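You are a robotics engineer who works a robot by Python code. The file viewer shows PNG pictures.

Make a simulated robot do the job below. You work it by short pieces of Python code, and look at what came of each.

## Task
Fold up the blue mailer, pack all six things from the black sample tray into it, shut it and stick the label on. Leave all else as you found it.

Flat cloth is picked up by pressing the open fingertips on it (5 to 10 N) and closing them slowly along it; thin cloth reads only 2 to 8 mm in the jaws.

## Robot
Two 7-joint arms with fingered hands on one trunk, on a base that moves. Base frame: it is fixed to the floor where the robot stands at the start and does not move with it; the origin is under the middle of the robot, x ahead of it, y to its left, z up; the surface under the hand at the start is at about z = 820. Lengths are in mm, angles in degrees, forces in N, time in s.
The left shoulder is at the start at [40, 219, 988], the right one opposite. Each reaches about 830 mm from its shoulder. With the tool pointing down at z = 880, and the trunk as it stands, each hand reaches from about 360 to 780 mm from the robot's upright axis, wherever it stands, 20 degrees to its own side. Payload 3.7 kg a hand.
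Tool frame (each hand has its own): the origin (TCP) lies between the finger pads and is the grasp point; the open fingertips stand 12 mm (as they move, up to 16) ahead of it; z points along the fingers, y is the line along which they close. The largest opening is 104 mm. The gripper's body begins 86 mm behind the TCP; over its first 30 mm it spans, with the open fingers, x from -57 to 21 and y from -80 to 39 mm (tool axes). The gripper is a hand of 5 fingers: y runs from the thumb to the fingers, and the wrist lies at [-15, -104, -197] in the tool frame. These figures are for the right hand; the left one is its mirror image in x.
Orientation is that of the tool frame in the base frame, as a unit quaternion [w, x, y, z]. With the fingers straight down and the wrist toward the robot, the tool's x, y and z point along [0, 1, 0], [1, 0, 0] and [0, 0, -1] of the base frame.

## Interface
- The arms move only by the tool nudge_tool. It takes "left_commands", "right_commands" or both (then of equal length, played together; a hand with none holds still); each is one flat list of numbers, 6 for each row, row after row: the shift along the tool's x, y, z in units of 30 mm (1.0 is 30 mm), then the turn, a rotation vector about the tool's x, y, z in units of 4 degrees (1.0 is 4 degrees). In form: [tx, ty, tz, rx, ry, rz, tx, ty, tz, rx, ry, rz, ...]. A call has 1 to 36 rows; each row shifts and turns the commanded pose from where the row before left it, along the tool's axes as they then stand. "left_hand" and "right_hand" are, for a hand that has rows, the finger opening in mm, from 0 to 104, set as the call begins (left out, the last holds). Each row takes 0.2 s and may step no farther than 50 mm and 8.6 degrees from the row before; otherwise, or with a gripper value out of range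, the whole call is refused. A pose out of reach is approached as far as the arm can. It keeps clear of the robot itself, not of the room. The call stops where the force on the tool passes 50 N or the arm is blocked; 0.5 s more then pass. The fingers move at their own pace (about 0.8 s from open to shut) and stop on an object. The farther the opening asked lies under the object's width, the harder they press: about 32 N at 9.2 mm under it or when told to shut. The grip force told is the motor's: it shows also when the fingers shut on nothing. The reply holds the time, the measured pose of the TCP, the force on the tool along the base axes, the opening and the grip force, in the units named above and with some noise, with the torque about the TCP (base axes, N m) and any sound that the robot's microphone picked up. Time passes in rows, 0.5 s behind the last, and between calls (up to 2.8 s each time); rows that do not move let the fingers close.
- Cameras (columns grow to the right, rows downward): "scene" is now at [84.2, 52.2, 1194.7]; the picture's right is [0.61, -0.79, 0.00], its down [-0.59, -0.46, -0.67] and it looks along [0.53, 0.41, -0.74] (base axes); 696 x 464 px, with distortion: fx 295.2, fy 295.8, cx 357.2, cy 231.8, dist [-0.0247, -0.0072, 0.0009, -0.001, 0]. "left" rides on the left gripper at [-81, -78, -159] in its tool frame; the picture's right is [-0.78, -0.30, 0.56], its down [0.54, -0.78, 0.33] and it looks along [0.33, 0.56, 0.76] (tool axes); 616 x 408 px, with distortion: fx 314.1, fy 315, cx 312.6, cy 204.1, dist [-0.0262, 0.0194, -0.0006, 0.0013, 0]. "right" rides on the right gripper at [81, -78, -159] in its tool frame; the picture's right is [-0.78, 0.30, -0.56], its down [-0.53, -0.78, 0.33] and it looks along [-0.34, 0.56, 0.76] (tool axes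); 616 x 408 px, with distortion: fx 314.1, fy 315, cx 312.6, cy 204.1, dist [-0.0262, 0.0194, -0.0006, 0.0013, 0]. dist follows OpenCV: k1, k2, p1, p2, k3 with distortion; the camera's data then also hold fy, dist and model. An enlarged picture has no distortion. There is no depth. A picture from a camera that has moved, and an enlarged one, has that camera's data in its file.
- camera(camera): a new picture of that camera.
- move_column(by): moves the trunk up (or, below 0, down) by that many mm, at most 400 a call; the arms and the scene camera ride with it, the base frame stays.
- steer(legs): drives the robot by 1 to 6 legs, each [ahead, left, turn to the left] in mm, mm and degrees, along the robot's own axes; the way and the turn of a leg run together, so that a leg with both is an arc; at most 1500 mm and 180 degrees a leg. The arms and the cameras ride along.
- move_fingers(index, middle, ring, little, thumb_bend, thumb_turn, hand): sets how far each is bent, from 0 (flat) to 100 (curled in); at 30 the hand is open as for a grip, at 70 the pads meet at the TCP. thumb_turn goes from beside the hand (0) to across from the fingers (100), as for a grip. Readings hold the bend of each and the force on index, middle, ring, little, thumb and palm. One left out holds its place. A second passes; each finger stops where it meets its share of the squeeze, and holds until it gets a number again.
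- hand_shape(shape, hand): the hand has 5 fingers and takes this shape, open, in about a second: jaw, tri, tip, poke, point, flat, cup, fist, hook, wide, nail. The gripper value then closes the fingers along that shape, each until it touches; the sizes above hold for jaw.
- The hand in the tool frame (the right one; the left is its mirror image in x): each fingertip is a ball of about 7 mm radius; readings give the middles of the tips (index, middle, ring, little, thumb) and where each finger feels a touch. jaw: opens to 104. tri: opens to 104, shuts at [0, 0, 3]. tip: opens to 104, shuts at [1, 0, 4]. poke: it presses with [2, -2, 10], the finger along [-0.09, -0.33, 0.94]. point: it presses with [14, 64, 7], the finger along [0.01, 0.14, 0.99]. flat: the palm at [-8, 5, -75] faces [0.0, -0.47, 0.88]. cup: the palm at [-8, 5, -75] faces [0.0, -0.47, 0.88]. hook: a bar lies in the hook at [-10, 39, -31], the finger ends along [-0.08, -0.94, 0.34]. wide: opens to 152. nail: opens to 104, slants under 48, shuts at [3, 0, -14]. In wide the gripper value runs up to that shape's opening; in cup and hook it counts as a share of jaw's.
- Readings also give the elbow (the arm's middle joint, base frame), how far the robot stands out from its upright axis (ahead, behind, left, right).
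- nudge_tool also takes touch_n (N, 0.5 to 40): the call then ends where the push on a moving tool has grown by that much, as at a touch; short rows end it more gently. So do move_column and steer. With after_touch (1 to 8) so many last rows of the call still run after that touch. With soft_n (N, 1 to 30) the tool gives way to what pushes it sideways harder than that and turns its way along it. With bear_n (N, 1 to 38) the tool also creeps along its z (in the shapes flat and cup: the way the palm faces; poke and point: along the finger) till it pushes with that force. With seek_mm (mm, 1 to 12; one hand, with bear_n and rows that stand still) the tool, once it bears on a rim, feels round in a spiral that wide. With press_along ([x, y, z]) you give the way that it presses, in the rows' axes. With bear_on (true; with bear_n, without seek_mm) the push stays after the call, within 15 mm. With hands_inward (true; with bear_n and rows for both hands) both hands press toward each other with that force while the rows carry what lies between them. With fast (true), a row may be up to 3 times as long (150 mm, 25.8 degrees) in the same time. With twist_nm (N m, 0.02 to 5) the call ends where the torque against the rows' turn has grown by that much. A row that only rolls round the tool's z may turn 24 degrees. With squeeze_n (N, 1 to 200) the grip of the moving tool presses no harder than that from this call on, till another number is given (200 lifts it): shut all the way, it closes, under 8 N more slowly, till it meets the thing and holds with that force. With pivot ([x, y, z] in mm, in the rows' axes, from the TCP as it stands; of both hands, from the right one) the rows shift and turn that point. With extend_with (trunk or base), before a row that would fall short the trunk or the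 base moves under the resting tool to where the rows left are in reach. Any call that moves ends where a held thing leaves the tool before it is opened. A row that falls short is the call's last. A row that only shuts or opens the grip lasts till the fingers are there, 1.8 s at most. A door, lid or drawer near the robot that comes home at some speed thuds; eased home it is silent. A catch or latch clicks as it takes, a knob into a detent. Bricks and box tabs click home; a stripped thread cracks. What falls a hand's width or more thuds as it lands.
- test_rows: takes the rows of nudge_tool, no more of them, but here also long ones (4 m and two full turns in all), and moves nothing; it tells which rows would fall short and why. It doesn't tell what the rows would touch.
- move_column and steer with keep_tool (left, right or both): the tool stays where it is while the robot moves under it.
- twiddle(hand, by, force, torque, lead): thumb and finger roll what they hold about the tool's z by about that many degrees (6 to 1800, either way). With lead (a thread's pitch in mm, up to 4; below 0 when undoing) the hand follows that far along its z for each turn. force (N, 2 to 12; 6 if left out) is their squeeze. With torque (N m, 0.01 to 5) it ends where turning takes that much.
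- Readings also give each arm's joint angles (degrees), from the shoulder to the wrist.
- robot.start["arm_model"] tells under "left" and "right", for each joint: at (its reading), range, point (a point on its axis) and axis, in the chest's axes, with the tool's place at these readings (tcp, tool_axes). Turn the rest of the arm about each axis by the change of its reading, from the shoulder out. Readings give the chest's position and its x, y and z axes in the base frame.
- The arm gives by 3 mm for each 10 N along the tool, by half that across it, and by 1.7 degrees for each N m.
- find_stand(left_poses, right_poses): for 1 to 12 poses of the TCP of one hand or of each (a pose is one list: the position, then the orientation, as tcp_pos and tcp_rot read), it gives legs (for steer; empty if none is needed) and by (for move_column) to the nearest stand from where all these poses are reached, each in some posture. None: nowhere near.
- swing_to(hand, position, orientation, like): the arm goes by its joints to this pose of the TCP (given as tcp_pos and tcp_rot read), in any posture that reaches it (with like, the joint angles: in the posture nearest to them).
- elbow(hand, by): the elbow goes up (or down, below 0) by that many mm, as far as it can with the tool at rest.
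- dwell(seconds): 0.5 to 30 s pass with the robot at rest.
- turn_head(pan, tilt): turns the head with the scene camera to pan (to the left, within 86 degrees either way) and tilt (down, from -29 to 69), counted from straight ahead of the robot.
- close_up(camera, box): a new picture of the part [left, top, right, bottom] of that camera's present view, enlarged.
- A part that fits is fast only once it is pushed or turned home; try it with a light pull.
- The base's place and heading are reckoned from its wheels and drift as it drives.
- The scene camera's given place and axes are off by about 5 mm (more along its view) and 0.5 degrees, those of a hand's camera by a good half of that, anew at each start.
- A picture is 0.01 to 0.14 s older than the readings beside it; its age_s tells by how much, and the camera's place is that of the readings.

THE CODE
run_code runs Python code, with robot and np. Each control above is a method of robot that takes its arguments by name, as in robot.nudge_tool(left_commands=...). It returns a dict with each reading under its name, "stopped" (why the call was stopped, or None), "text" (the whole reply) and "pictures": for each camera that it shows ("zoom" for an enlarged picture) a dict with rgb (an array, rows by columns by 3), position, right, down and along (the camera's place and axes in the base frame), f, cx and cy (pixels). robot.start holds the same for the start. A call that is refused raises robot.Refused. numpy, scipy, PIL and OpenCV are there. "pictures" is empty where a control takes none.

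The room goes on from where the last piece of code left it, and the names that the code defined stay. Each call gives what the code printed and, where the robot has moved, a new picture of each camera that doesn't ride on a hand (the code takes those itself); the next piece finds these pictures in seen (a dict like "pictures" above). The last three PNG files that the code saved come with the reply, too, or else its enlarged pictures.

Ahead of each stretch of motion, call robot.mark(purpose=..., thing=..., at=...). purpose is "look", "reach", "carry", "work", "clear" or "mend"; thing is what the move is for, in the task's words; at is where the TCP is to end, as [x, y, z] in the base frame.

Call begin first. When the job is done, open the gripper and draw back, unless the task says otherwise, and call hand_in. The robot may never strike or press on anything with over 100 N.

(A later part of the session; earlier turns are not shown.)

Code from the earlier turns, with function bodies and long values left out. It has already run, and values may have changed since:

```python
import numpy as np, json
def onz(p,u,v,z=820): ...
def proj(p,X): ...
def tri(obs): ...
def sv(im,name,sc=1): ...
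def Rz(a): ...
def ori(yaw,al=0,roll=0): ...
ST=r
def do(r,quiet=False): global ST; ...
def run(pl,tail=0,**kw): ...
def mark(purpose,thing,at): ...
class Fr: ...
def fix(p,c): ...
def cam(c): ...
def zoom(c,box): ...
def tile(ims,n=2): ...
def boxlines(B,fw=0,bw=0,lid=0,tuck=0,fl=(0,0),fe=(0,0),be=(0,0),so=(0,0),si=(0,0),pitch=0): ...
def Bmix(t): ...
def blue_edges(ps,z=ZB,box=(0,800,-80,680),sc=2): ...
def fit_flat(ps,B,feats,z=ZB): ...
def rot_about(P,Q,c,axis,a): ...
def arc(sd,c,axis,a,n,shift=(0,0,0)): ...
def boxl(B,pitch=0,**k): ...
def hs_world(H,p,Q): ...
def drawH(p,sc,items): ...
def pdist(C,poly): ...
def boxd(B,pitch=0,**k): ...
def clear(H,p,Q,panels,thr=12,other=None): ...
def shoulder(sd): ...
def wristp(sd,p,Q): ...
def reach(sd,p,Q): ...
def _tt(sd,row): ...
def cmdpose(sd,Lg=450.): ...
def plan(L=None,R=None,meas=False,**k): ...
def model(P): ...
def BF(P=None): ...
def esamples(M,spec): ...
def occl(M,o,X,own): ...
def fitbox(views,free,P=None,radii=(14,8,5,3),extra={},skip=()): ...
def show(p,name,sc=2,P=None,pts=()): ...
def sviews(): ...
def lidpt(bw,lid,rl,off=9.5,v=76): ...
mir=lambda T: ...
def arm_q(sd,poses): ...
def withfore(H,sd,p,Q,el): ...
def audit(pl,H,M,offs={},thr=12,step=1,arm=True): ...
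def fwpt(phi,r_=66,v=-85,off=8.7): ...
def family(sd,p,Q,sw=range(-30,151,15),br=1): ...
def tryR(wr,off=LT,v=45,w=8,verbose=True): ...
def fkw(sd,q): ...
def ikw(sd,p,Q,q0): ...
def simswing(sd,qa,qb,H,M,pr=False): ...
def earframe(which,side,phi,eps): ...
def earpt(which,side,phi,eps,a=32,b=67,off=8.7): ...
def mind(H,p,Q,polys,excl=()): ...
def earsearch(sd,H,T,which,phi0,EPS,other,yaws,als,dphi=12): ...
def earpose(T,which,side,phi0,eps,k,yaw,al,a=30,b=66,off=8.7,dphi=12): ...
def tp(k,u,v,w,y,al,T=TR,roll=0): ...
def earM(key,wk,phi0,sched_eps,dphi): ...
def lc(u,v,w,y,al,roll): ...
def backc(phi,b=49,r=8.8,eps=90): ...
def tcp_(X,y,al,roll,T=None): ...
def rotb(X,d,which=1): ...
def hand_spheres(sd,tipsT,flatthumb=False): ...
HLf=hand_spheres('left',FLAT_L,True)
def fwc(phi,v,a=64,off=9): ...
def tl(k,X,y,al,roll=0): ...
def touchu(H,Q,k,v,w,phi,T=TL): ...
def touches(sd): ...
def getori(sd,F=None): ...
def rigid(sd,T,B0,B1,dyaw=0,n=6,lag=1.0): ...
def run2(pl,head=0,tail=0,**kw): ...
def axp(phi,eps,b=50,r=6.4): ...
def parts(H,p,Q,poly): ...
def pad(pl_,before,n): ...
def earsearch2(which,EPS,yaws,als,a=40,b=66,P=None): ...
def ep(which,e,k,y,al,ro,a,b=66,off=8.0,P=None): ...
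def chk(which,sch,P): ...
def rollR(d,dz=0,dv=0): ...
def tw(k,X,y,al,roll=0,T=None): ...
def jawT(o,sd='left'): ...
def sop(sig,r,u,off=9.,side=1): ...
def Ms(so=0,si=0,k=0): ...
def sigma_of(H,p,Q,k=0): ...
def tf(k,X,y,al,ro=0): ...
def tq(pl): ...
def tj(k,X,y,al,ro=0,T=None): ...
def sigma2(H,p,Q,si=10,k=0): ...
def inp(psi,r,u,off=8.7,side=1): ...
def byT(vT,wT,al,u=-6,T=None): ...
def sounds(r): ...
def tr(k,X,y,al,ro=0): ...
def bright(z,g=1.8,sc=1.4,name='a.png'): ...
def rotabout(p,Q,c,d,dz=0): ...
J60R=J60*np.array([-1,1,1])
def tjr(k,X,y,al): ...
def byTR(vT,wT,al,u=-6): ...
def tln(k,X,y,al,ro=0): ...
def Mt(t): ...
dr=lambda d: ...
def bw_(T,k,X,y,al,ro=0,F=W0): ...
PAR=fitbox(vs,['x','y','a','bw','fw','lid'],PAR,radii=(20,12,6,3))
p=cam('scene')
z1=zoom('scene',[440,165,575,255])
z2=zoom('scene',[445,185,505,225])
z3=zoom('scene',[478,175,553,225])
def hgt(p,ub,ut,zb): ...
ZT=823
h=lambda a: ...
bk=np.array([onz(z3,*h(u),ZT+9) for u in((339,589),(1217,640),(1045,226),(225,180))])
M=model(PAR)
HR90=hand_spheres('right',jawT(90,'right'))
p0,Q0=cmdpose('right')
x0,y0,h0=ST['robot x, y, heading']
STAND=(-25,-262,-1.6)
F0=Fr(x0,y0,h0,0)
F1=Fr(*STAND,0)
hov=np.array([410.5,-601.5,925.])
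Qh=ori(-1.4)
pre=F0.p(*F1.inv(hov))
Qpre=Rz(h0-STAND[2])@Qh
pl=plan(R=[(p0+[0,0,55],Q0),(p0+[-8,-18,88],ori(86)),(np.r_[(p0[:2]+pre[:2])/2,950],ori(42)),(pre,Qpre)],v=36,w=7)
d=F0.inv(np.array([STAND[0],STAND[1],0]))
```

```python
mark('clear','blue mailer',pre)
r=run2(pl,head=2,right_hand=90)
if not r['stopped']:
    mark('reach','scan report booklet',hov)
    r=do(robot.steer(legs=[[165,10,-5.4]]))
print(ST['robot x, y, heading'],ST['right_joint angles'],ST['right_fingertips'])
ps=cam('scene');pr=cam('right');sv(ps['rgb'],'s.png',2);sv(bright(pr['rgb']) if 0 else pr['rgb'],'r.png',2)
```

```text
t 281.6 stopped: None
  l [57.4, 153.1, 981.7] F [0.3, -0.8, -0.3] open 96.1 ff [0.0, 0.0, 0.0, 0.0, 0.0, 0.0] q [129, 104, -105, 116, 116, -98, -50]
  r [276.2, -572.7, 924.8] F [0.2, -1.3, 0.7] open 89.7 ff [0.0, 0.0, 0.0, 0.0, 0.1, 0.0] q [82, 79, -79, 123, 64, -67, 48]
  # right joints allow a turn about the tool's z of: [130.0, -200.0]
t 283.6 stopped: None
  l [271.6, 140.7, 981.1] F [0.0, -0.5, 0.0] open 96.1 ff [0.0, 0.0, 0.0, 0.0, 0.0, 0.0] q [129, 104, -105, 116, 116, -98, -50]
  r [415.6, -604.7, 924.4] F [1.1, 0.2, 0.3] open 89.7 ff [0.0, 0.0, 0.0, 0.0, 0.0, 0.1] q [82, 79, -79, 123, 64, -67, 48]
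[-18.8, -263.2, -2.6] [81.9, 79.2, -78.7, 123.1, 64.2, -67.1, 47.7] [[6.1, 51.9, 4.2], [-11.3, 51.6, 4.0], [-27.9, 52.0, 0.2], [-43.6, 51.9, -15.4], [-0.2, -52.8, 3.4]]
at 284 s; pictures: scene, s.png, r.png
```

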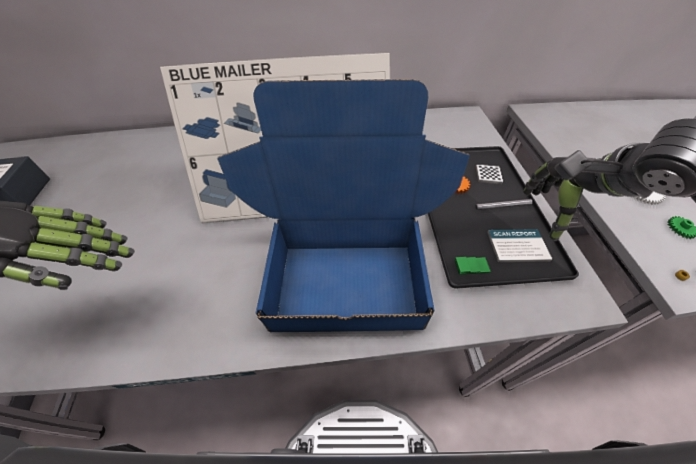

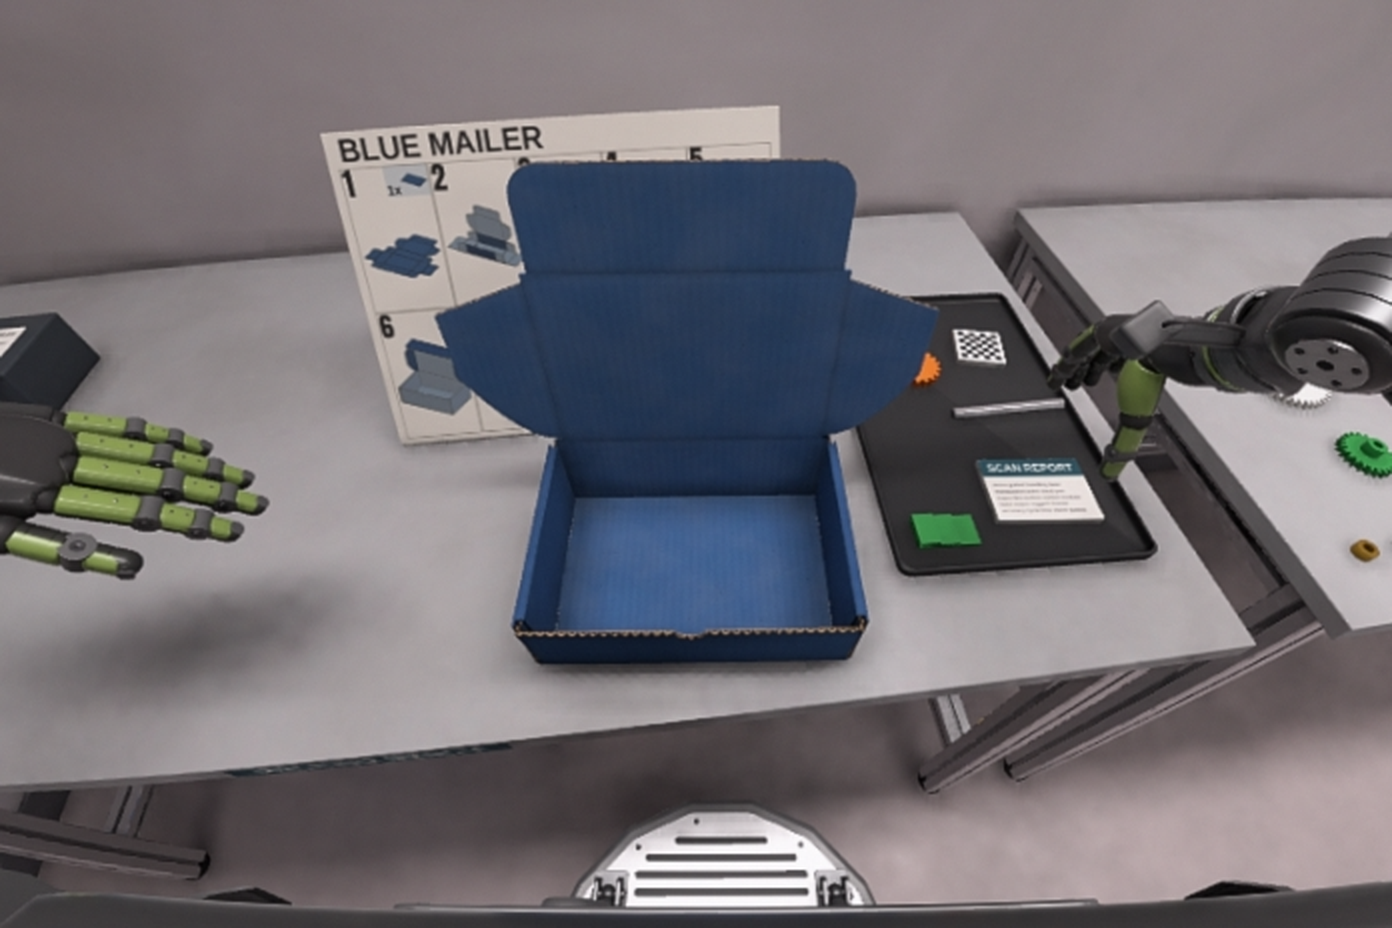

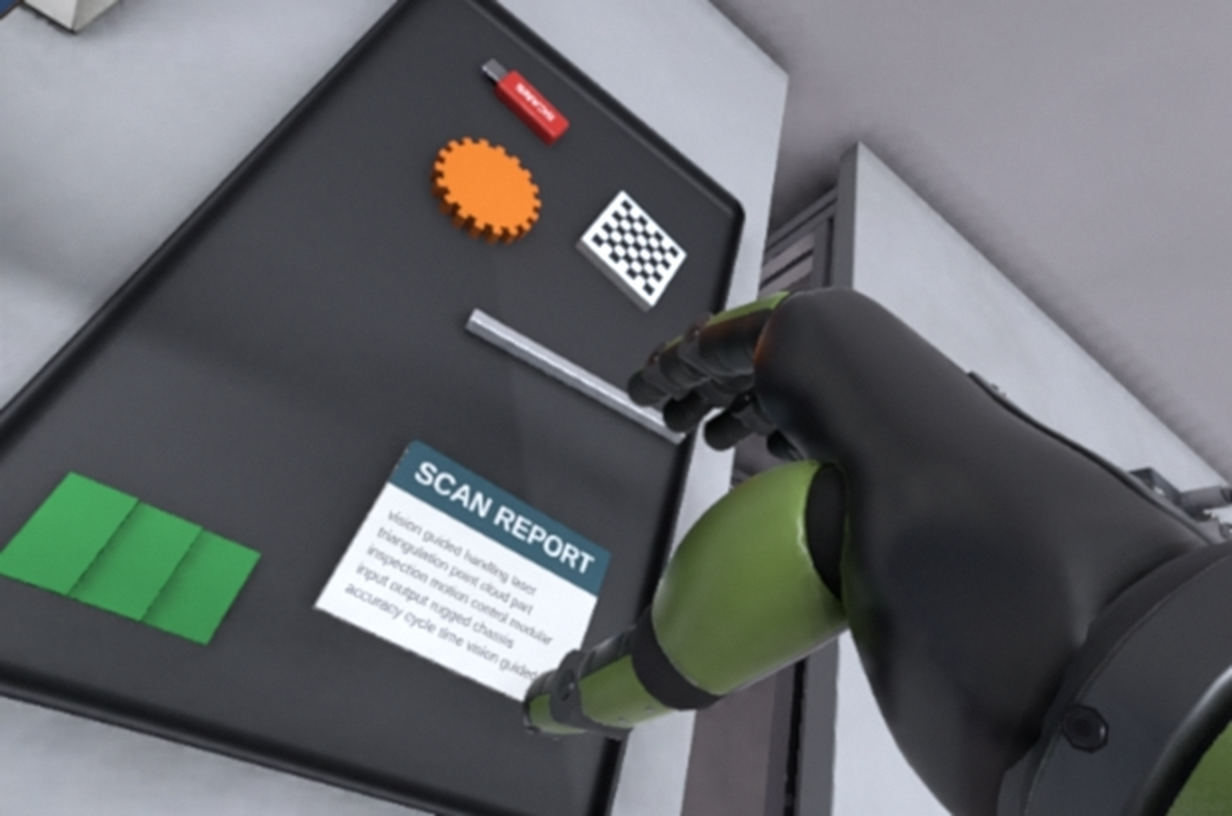

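```python
PAR=fitbox([zoom('scene',b) for b in([210,70,360,230],[330,70,480,230],[240,205,360,340],[330,205,450,340])],['x','y','a','fw','bw','lid','fl0','fl1','tuck']);B=BF()
rA=zoom('right',[200,20,360,165]);rB=zoom('right',[140,145,360,365]);rC=zoom('right',[0,220,150,335])
sA=zoom('scene',[450,155,540,215]);sB=zoom('scene',[450,220,560,285])
sv(rA['rgb'],'a.png',2);sv(rB['rgb'],'b.png',2);sv(sA['rgb'],'c.png',2)
print(rA['rgb'].shape,rB['rgb'].shape)
```

```text
{'x': 340.0, 'y': -253.5, 'a': -1.5, 'fw': 83.8, 'bw': 85.8, 'lid': -1.4, 'fl0': 1.0, 'fl1': 1.7, 'tuck': -1.8} n 336 med 0.36
(411, 616, 3) (411, 616, 3)
at 284 s; pictures: a.png, b.png, c.png
```

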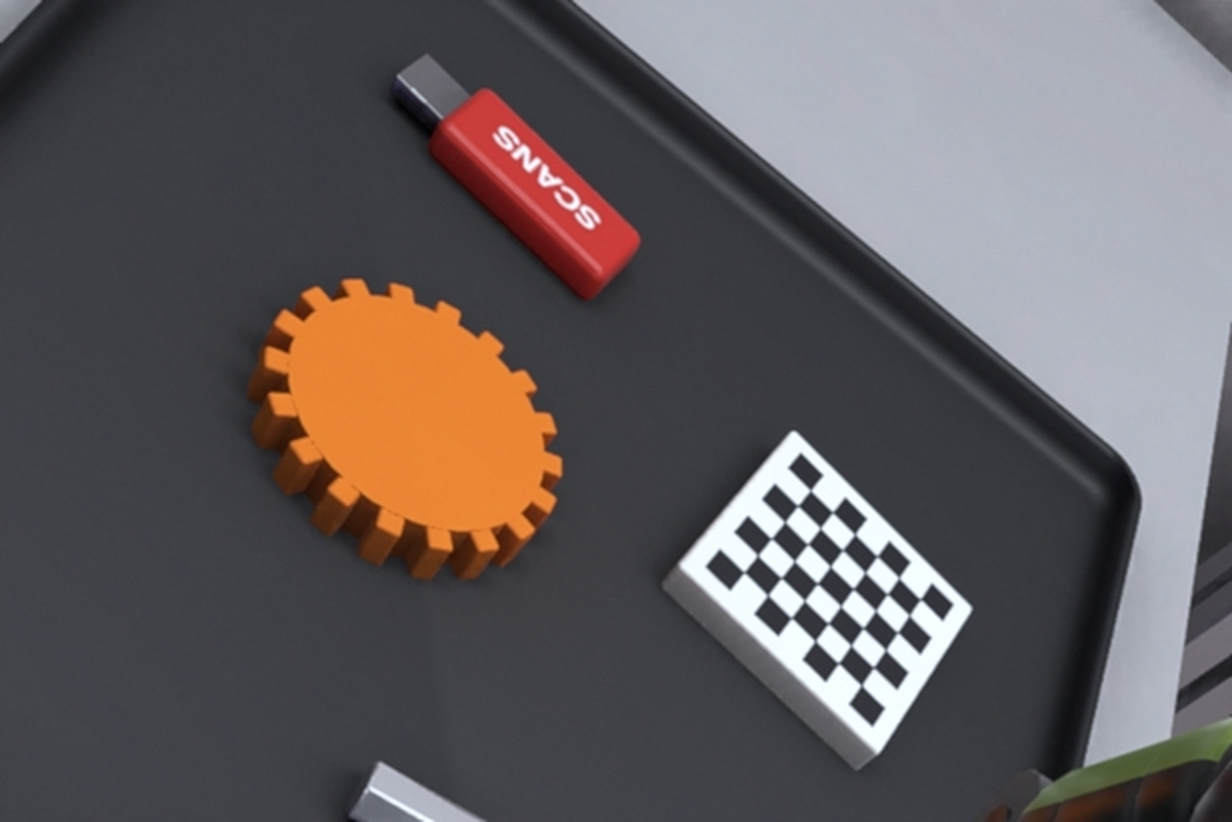

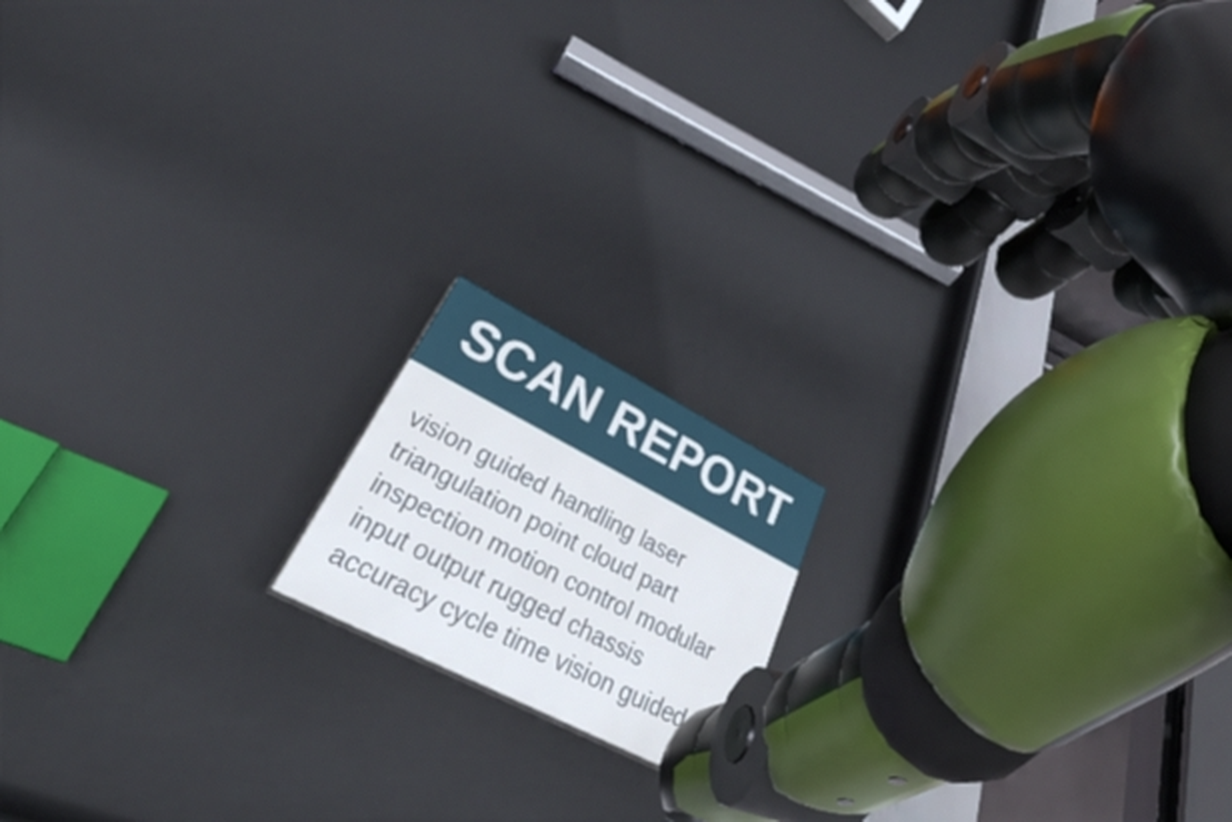

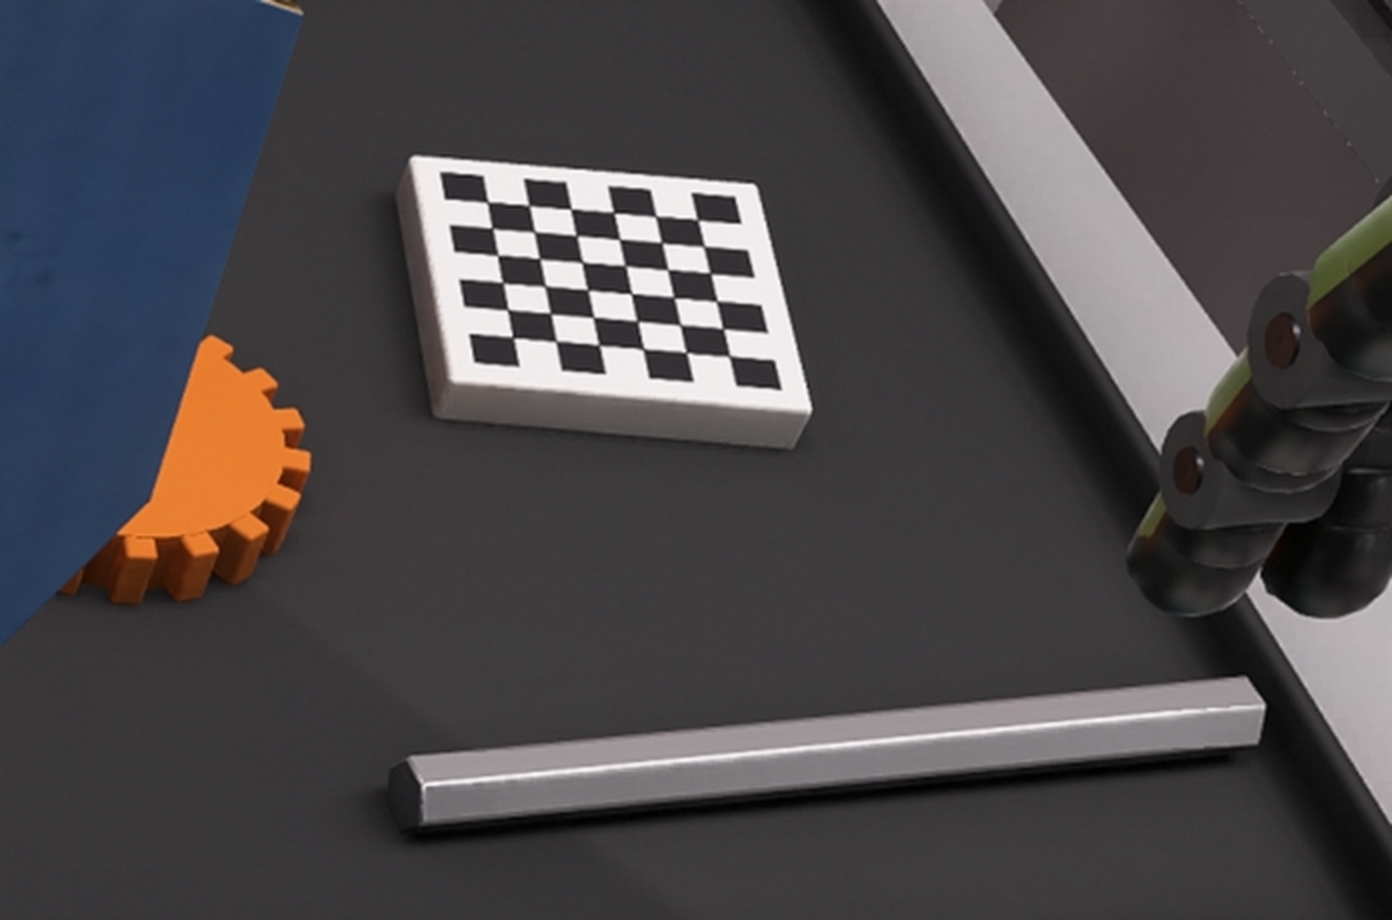

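```python
def T2(a,ua,b,ub):
    X,e=tri([(a,*h(ua)),(b,*h(ub))]);return np.round(X,1),np.round(e,1)
print('tile');tl_=[T2(rA,a,sA,b) for a,b in(((679,568),(449,381)),((877,753),(812,411)),((973,608),(757,183)),((794,431),(411,155)))];print(*tl_,sep='\n')
print('tile h',hgt(rA,h((860,770)),h((877,753)),ZT),hgt(sA,h((793,448)),h((812,411)),ZT))
print('rod',T2(rB,(573,37),sA,(408,757)),T2(rB,(565,51),sA,(423,782)),T2(rB,(554,71),sA,(422,823)),T2(rB,(950,285),sA,(1258,743)))
for z in (830,832): print('booklet',z,[np.round(onz(rB,*h(u),z),1) for u in((272,587),(458,277),(826,487))])
for z in (834,837): print('gear',z,[np.round(onz(rA,*h(u),z),1) for u in((352,280),(404,285),(450,301),(497,336),(533,378),(555,422),(562,467),(551,507),(522,535),(481,549),(438,546),(387,528),(337,499),(297,456),(272,406),(266,356),(279,317),(311,289))])
print('gear h',hgt(rA,h((409,573)),h((427,545)),ZT),hgt(sA,h((110,602)),h((128,561)),ZT))
print('usb',[np.round(onz(rA,*h(u),832),1) for u in((441,125),(485,89),(641,238),(600,283),(397,75),(427,55))],hgt(rA,h((588,300)),h((601,281)),ZT))
sv(sB['rgb'],'a.png',2);sv(rC['rgb'],'b.png',2)
```

```text
tile
(array([ 599. , -574.4,  835. ]), array([0.9, 0.9]))
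(array([ 586.1, -626.3,  838.6]), array([0.6, 0.6]))
(array([ 641.8, -637.1,  837.1]), array([0.9, 0.9]))
(array([ 653.1, -583.8,  835.5]), array([0.9, 0.9]))
tile h (array([ 593.7, -630.5,  823. ]), np.float64(6.8), np.float64(1.4)) (array([ 595.4, -632.5,  823. ]), np.float64(7.8), np.float64(0.1))
rod (array([ 517.1, -543.1,  837.6]), array([0.4, 0.4])) (array([ 511.1, -543. ,  838.9]), array([0.3, 0.3])) (array([ 507.8, -543.6,  833.8]), array([0.3, 0.3])) (array([ 517.5, -669.8,  835. ]), array([0., 0.]))
booklet 830 [array([ 375.3, -546.4,  830. ]), array([ 448.8, -548.3,  830. ]), array([ 446.7, -653.6,  830. ])]
booklet 832 [array([ 375.1, -546.2,  832. ]), array([ 448. , -548.1,  832. ]), array([ 445.9, -652.5,  832. ])]
gear 834 [array([ 608.3, -495.9,  834. ]), array([ 615.7, -503.6,  834. ]), array([ 619.9, -511.9,  834. ]), array([ 620.1, -522.5,  834. ]), array([ 616.8, -532.3,  834. ]), array([ 610.7, -540. ,  834. ]), array([ 601.8, -545.4,  834. ]), array([ 591.3, -547.3,  834. ]), array([ 580.9, -545.2,  834. ]), array([ 572. , -540.1,  834. ]), array([ 566.5, -533.4,  834. ]), array([ 563. , -524.5,  834. ]), array([ 561.9, -514.9,  834. ]), array([ 564.7, -505.6,  834. ]), array([ 570.9, -497.7,  834. ]), array([ 579.7, -492.1,  834. ]), array([ 589.4, -489.9,  834. ]), array([ 599.9, -491.3,  834. ])]
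gear 837 [array([ 605.1, -496.2,  837. ]), array([ 612.4, -503.8,  837. ]), array([ 616.6, -512. ,  837. ]), array([ 616.8, -522.5,  837. ]), array([ 613.5, -532.2,  837. ]), array([ 607.4, -539.8,  837. ]), array([ 598.7, -545.1,  837. ]), array([ 588.3, -547. ,  837. ]), array([ 578.1, -544.9,  837. ]), array([ 569.3, -539.9,  837. ]), array([ 563.8, -533.3,  837. ]), array([ 560.4, -524.4,  837. ]), array([ 559.2, -515. ,  837. ]), array([ 562. , -505.8,  837. ]), array([ 568.1, -498. ,  837. ]), array([ 576.9, -492.4,  837. ]), array([ 586.4, -490.3,  837. ]), array([ 596.8, -491.7,  837. ])]
gear h (array([ 566.9, -532.1,  823. ]), np.float64(9.2), np.float64(0.7)) (array([ 565.7, -515.2,  823. ]), np.float64(8.9), np.float64(1.5))
usb [array([ 662.1, -491.7,  832. ]), array([ 680.2, -494.3,  832. ]), array([ 674.5, -536.3,  832. ]), array([ 654.3, -533.9,  832. ]), array([ 665.7, -479.8,  832. ]), array([ 676.7, -481.8,  832. ])] (array([ 658.7, -534. ,  823. ]), np.float64(6.1), np.float64(0.1))
at 284 s; pictures: a.png, b.png
```

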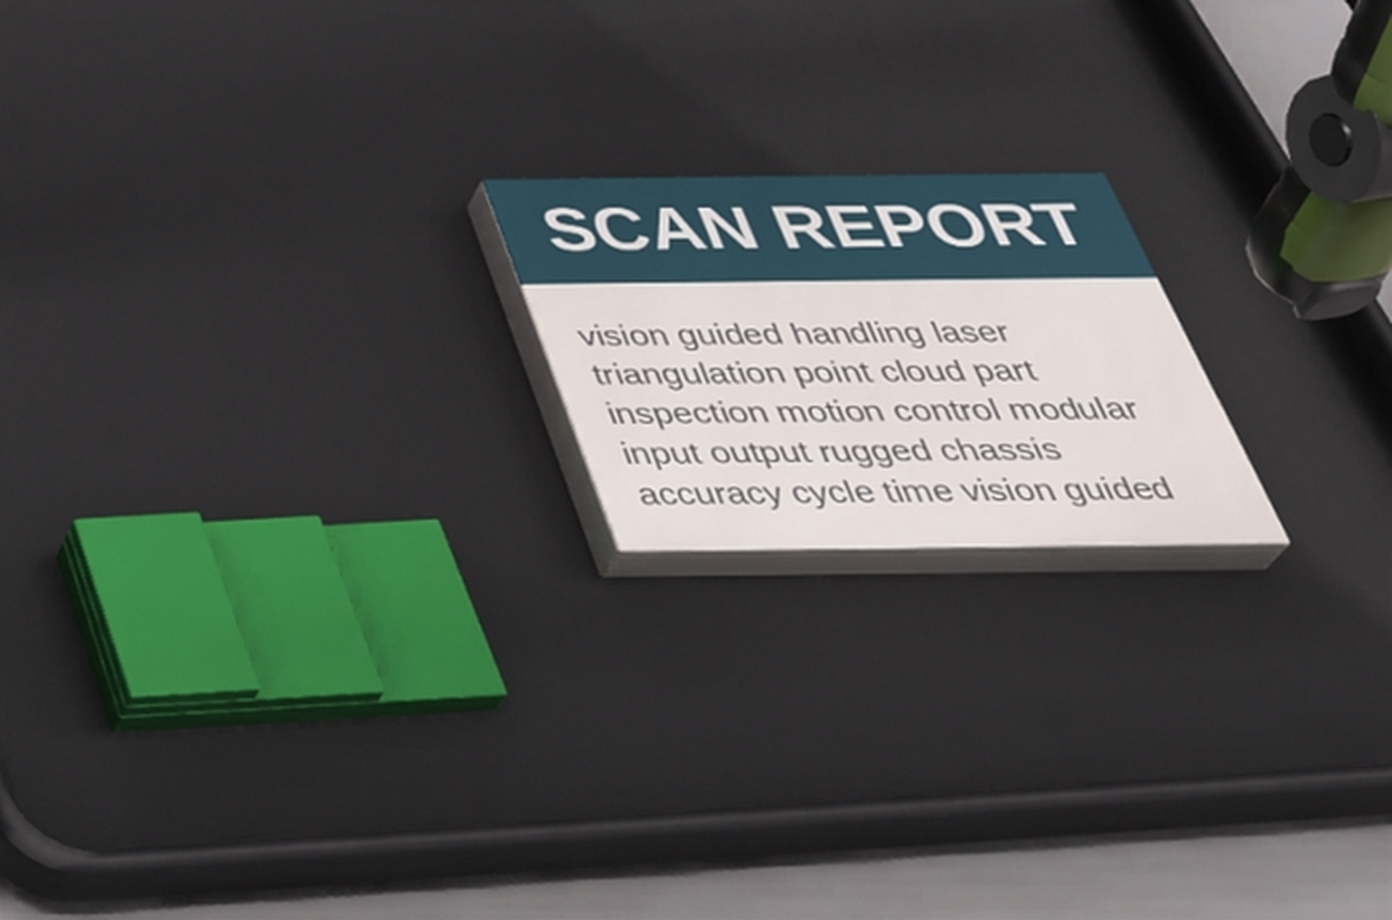

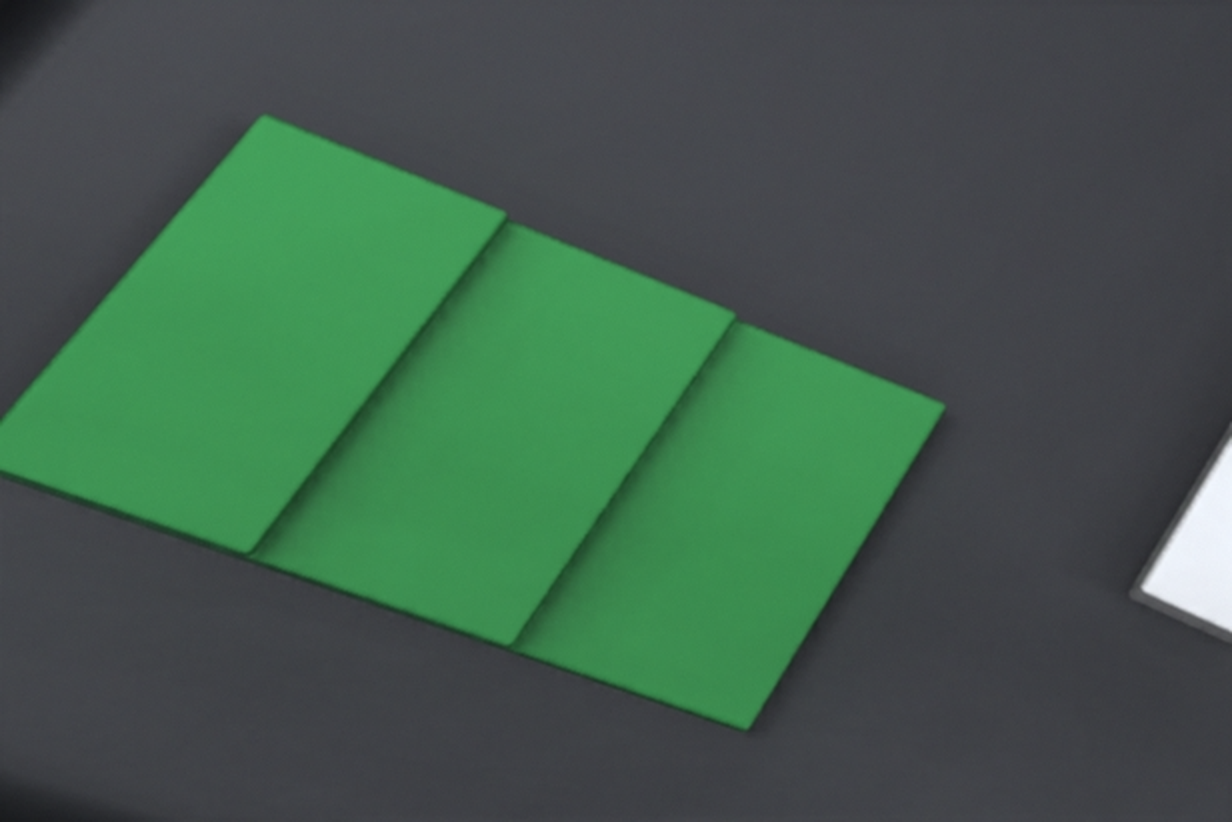

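```python
print('booklet',*[T2(rB,a,sB,b) for a,b in(((272,587),(618,551)),((458,277),(484,180)),((826,487),(1104,173)))],sep='\n')
print('green',*[T2(rC,a,sB,b) for a,b in(((264,114),(75,519)),((507,213),(199,512)),((249,553),(259,691)),((736,315),(320,516)),((513,645),(382,693)),((946,406),(439,519)),((749,730),(507,695)))],sep='\n')
print(hgt(sB,h((603,577)),h((618,551)),823),hgt(sB,h((117,730)),h((131,698)),823),hgt(sB,h((499,709)),h((507,695)),823))
# rim
print([np.round(onz(pr,*h(u),832),1) for u in((20,690),(200,740),(400,805),(10,425),(200,222),(390,12),(500,12),(735,205),(690,450),(615,790))])
```

```text
booklet
(array([ 374.6, -546.1,  834.5]), array([0.2, 0.2]))
(array([ 446.2, -547.6,  836.4]), array([0.1, 0.1]))
(array([ 444. , -650.8,  836. ]), array([0.5, 0.5]))
green
(array([ 381.7, -462.6,  837.8]), array([0., 0.]))
(array([ 382.2, -482. ,  837.8]), array([0., 0.]))
(array([ 350.9, -482.8,  836.9]), array([0.1, 0.1]))
(array([ 382.5, -501.9,  835. ]), array([0., 0.]))
(array([ 351.5, -502.7,  833.7]), array([0., 0.]))
(array([ 383.1, -521.7,  832.1]), array([0.1, 0.1]))
(array([ 351.8, -522.6,  831.3]), array([0.1, 0.1]))
(array([ 376.9, -549.1,  823. ]), np.float64(7.1), np.float64(1.2)) (array([ 352.9, -465.7,  823. ]), np.float64(9.1), np.float64(1.3)) (array([ 354.1, -525.2,  823. ]), np.float64(3.9), np.float64(0.6))
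[array([ 326.1, -488. ,  832. ]), array([ 327.6, -535.9,  832. ]), array([ 327.6, -603.5,  832. ]), array([ 388. , -440.4,  832. ]), array([ 483.7, -436.9,  832. ]), array([ 652.5, -428.9,  832. ]), array([ 716.4, -468.4,  832. ]), array([ 721.9, -663.3,  832. ]), array([ 520.2, -679.7,  832. ]), array([ 354.9, -687.1,  832. ])]
at 284 s; pictures: none, as the robot has not moved
```

```python
bkc=np.array([410.2,-599.5]);Qb=ori(-1.4)
mark('reach','scan report booklet',[*bkc,838])
r=do(robot.hand_shape(shape='tri',hand='right'));print(ST['right_fingertips'],ST['right_bend'])
pl=plan(R=[(np.r_[bkc,890],Qb),(np.r_[bkc,850],Qb)],v=24);r=run(pl,right_hand=90);print(ST['right_fingertips'])
pr=cam('right');sv(pr['rgb'],'r.png',2)
```

```text
t 284.5 stopped: None
  l [270.0, 139.4, 981.7] F [0.3, -0.1, 0.3] open 96.1 ff [0.1, 0.0, 0.0, 0.0, 0.0, 0.0] q [129, 104, -105, 116, 116, -98, -50]
  r [416.4, -603.3, 924.6] F [0.4, 0.4, -0.9] open 104.0 ff [0.1, 0.1, 0.1, 0.1, 0.0, 0.1] q [82, 79, -79, 123, 64, -67, 48]
[[7.5, 58.7, 1.6], [-8.9, 59.0, 3.2], [-25.5, -6.6, -50.5], [-37.5, -9.5, -55.0], [0.6, -58.3, 2.1]] [30.0, 30.0, 92.0, 92.0, 30.0, 97.0]
t 286.0 stopped: None
  l [270.0, 139.4, 981.7] F [-1.2, 0.0, -0.1] open 96.1 ff [0.0, 0.0, 0.0, 0.1, 0.0, 0.1] q [129, 104, -105, 116, 116, -98, -50]
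  r [410.2, -599.5, 850.8] F [0.3, 0.6, 0.2] open 89.0 ff [0.0, 0.1, 0.0, 0.0, 0.0, 0.1] q [72, 79, -83, 123, 52, -58, 55]
  # right joints allow a turn about the tool's z of: [120.0, -210.0]
[[8.5, 50.7, 4.3], [-8.8, 51.1, 4.7], [-25.2, -6.9, -54.6], [-36.2, -8.3, -62.0], [0.2, -52.0, 3.1]]
at 286 s; pictures: scene, r.png
```

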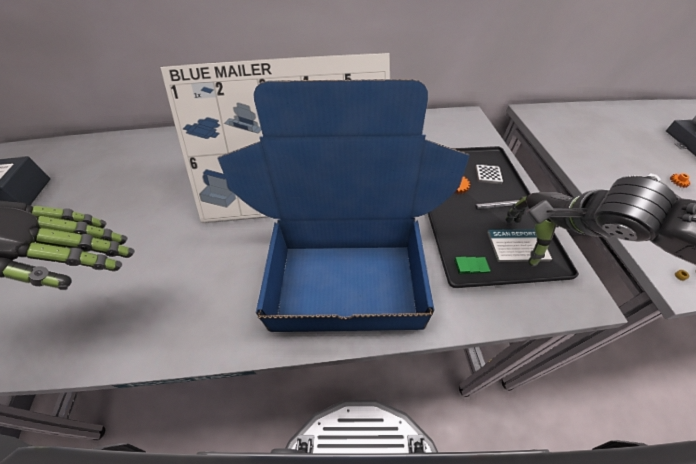

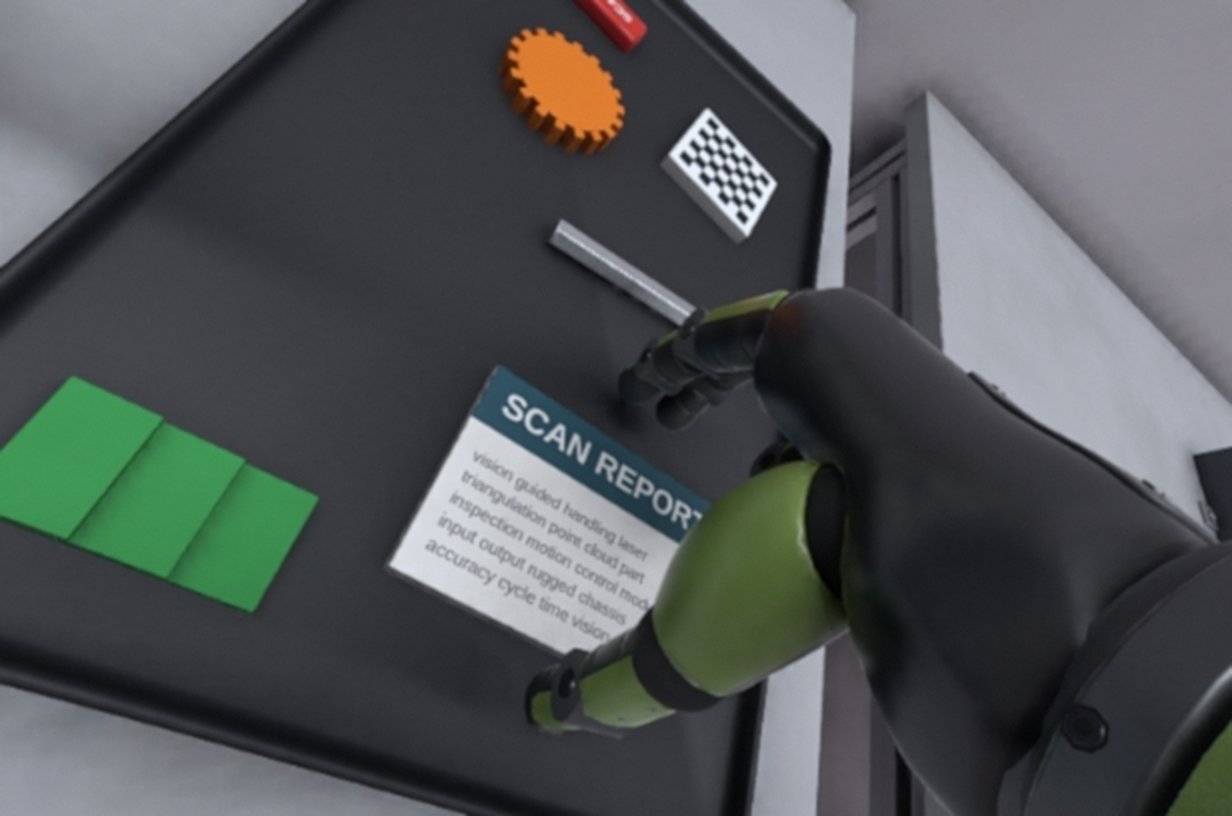

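```python
pl=plan(R=[(np.r_[bkc+[0.5,0],830],ori(-1.4,0.8))],v=2.5,ease=False);r=run(pl,touch_n=2)
print(ST['right_fingertips'],ST.get('right_touch'),cmdpose('right')[0])
```

```text
t 288.1 stopped: stopped in row 8 (right hand): the force on the tool changed by as much as was asked; the commanded pose now lies on the row's line, as far along as the tool got
  l [270.0, 139.4, 981.6] F [0.3, 0.0, -0.2] open 96.1 ff [0.0, 0.0, 0.0, 0.0, 0.0, 0.0] q [129, 104, -105, 116, 116, -98, -50]
  r [410.5, -597.9, 834.5] F [0.4, 0.5, -0.8] open 89.2 ff [0.1, 0.1, 0.0, 0.1, 0.0, 0.1] q [70, 78, -84, 123, 48, -56, 57]
  # right joints allow a turn about the tool's z of: [120.0, -210.0]
  # stopped in row 8 (right hand): the force on the tool changed by as much as was asked; the commanded pose now lies on the row's line, as far along as the tool got
[[8.5, 50.7, 4.3], [-9.4, 51.7, 4.2], [-25.2, -6.9, -54.6], [-36.2, -8.3, -62.0], [-0.9, -52.9, 3.4]] None [ 410.46537142 -599.20134043  835.59096399]
at 288 s; pictures: scene
```

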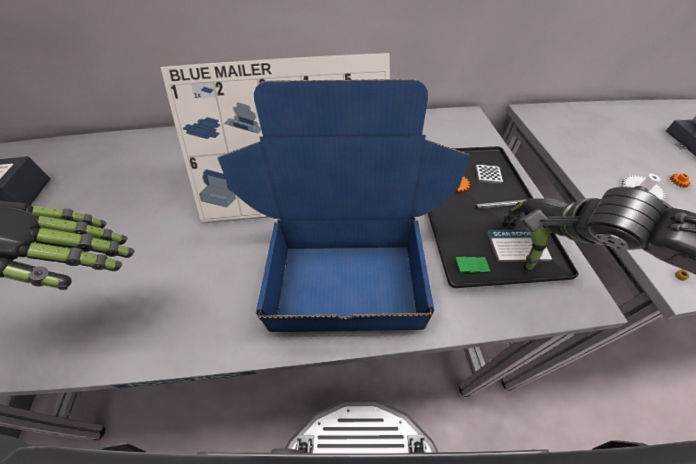

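```python
r=do(robot.nudge_tool(right_commands=[0.]*6*4,right_hand=0,squeeze_n=10,bear_n=2))
print(ST['right_fingertips'],ST.get('right_touch'))
mark('carry','scan report booklet',B.p(0,42,16))
p0,Q0=cmdpose('right')
pl=plan(R=[(p0+[0,0,30],Q0)],v=10);r=run(pl)
print(ST['right_fingertips'],ST.get('right_touch'))
pr=cam('right');sv(pr['rgb'],'r.png',2);z=zoom('scene',[450,205,580,290]);sv(z['rgb'],'z.png',2)
```

```text
t 290.3 stopped: None
  l [269.8, 139.4, 981.7] F [-0.4, 0.3, 0.1] open 96.1 ff [0.1, 0.0, 0.1, 0.0, 0.1, 0.0] q [129, 104, -105, 116, 116, -98, -50]
  r [410.5, -598.0, 834.4] F [-0.2, -1.6, 1.6] open 68.5 ff [5.2, 6.3, 0.0, 0.0, 10.2, 0.0] q [70, 78, -84, 123, 48, -56, 57]
  # right joints allow a turn about the tool's z of: [120.0, -210.0]
[[7.5, 41.0, 3.3], [-9.1, 41.4, 4.0], [-24.8, -7.6, -64.3], [-36.4, -6.7, -69.4], [0.7, -42.4, 2.3]] [[8.3, 35.7, 4.4], [-9.1, 38.1, 5.8], None, None, [0.0, -38.2, 4.3]]
t 291.6 stopped: None
  l [270.0, 139.4, 981.7] F [-0.1, 0.1, 0.1] open 96.1 ff [0.0, 0.0, 0.0, 0.0, 0.1, 0.0] q [129, 104, -105, 116, 116, -98, -50]
  r [410.4, -598.4, 866.6] F [0.1, 0.6, -0.3] open 68.4 ff [5.3, 4.6, 0.0, 0.0, 9.6, 0.0] q [73, 79, -81, 124, 53, -60, 54]
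  # right joints allow a turn about the tool's z of: [120.0, -210.0]
[[7.5, 41.0, 3.3], [-9.1, 41.4, 4.0], [-24.5, -5.1, -64.4], [-36.1, -6.2, -70.2], [0.7, -42.4, 2.3]] [[8.3, 35.6, 3.8], [-8.1, 36.3, 4.3], None, None, [0.7, -37.9, 3.8]]
at 292 s; pictures: scene, r.png, z.png
```

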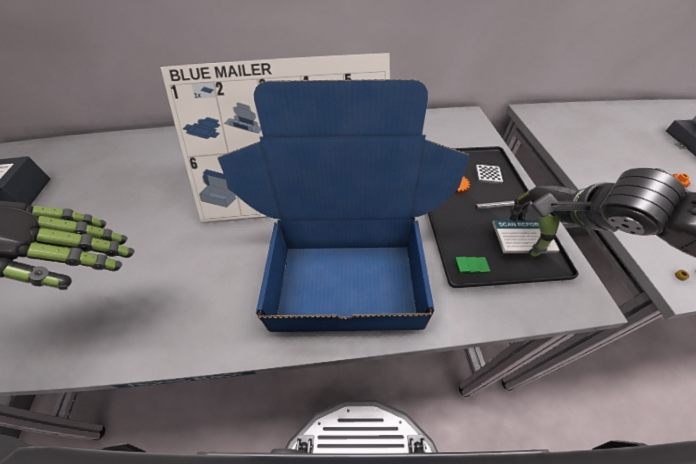

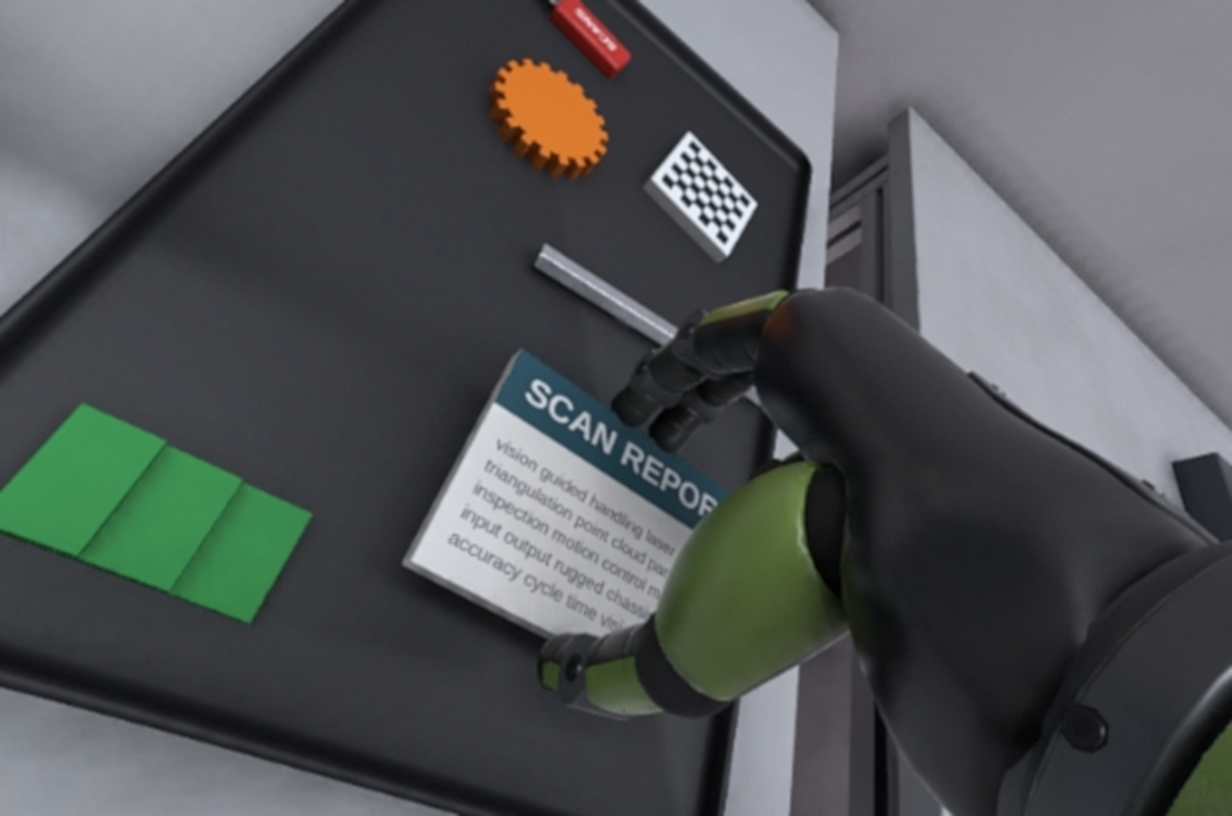

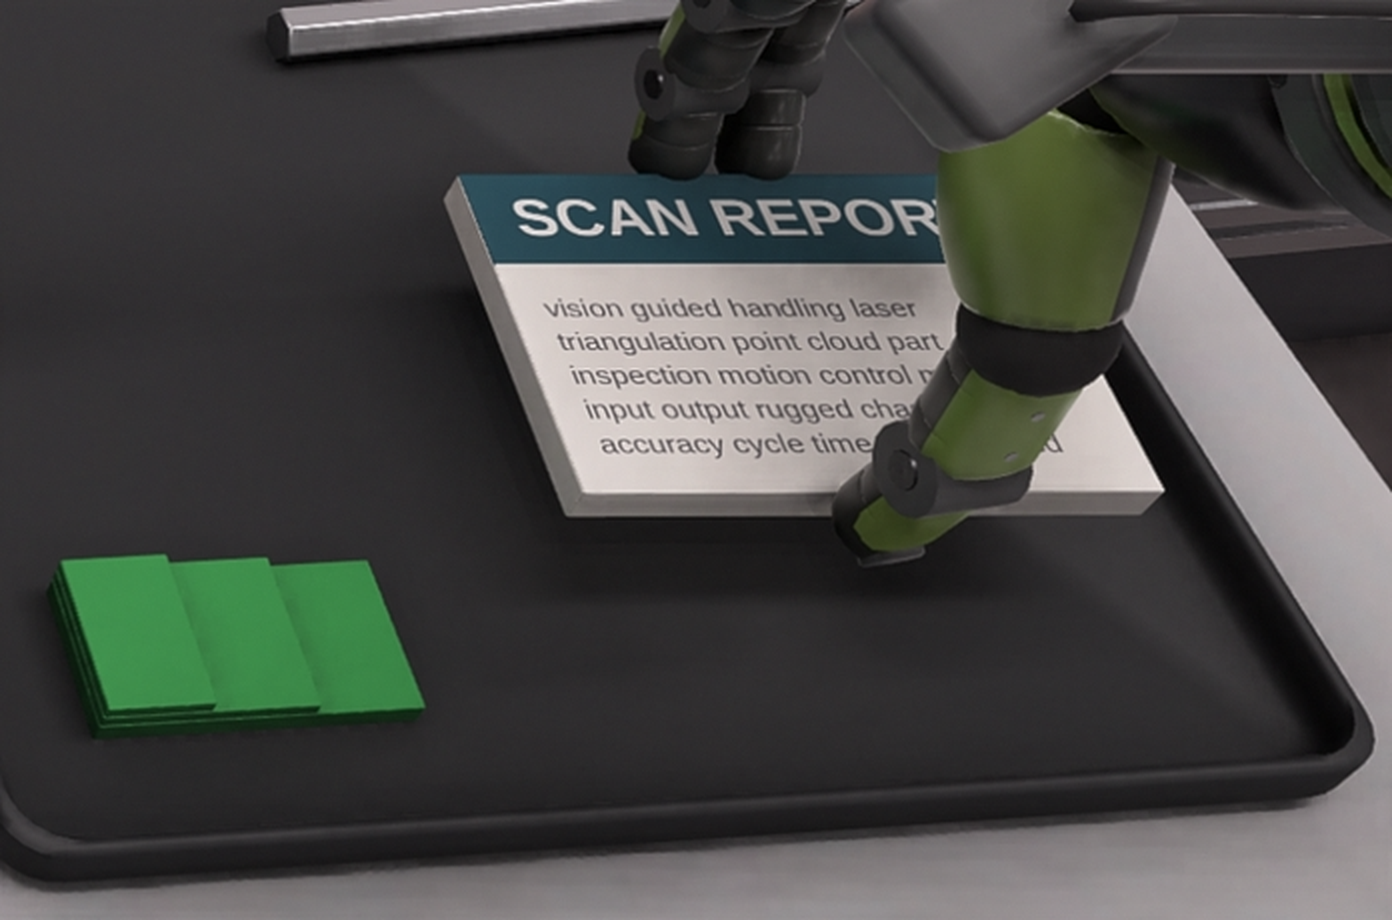

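```python
def Hnow(sd='right',extra=()):
    return hand_spheres(sd,ST[sd+'_fingertips'])+[('thing',np.array(c,float),r_) for c,r_ in extra]
def Htri(o,extra=()):
    hh=o/2+7
    return hand_spheres('right',[[8.5,hh,4.3],[-8.8,hh,4.7],[-25,-6,-60],[-36,-7,-66],[0.2,-hh-1,3.1]])+[('thing',np.array(c,float),r_) for c,r_ in extra]
def rect(a,b,z=7,r_=4): return [((x,y,z),r_) for x in np.linspace(-a/2+r_,a/2-r_,5) for y in np.linspace(-b/2+r_,b/2-r_,3)]
M=model(PAR);M2={k:v for k,v in M.items() if k!='floor'}
Qp=B.r(0,0.8);p0,Q0=cmdpose('right')
pl=plan(R=[(p0+[-12,8,35],Q0),(B.p(20,-280,118),Qp),(B.p(2,-200,128),Qp),(B.p(2,-20,128),Qp),(B.p(8,38,105),Qp),(B.p(10,45,70),Qp),(B.p(10,45,24),Qp)],v=38)
audit(pl,{'right':Htri(86,rect(105,74)),'left':HLf},M2,thr=25);print(tq(pl))
```

```text
0  r [  75 -342   60] r314  |
1  r [  62 -332   86] r297  |
2  r [  40 -311  105] r268  |
3  r [  21 -282  117] r242  |
4  r [  10 -248  124] r227 IK8  |
5  r [   3 -213  128] r220 IK12  |
6  r [   1 -176  128] r224 IK9  |
7  r [   1 -140  128] r234 IK2  |
8  r [   1 -103  128] r250  |
9  r [  1 -67 128] r270  |
10  r [  2 -30 128] r294  |
11  r [  4   6 124] r320  |
12  r [  8  37 107] r345 lid:middle 20 |
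13  r [10 45 71] r353 bw:middle 15; lid:middle 14; si0:thing 22 |
14  r [10 45 40] r356 bw:middle 12; lid:middle 12; si0:thing 22 |
15  r [10 45 24] r359 bw:middle 11; lid:middle 18; si0:thing 22; table:thing 13 |
right [  82.    4.  -98.  116.   44. -100.  110.]
right hand would fall short: row 6 (row 6: joint 4 at its end (1 is at the shoulder); short by 32.0 mm and 0.0 degrees; another posture of the arm reaches the last pose; with extend_with the robot looks for a place from which the rows are in reach)
at 292 s; pictures: scene
```

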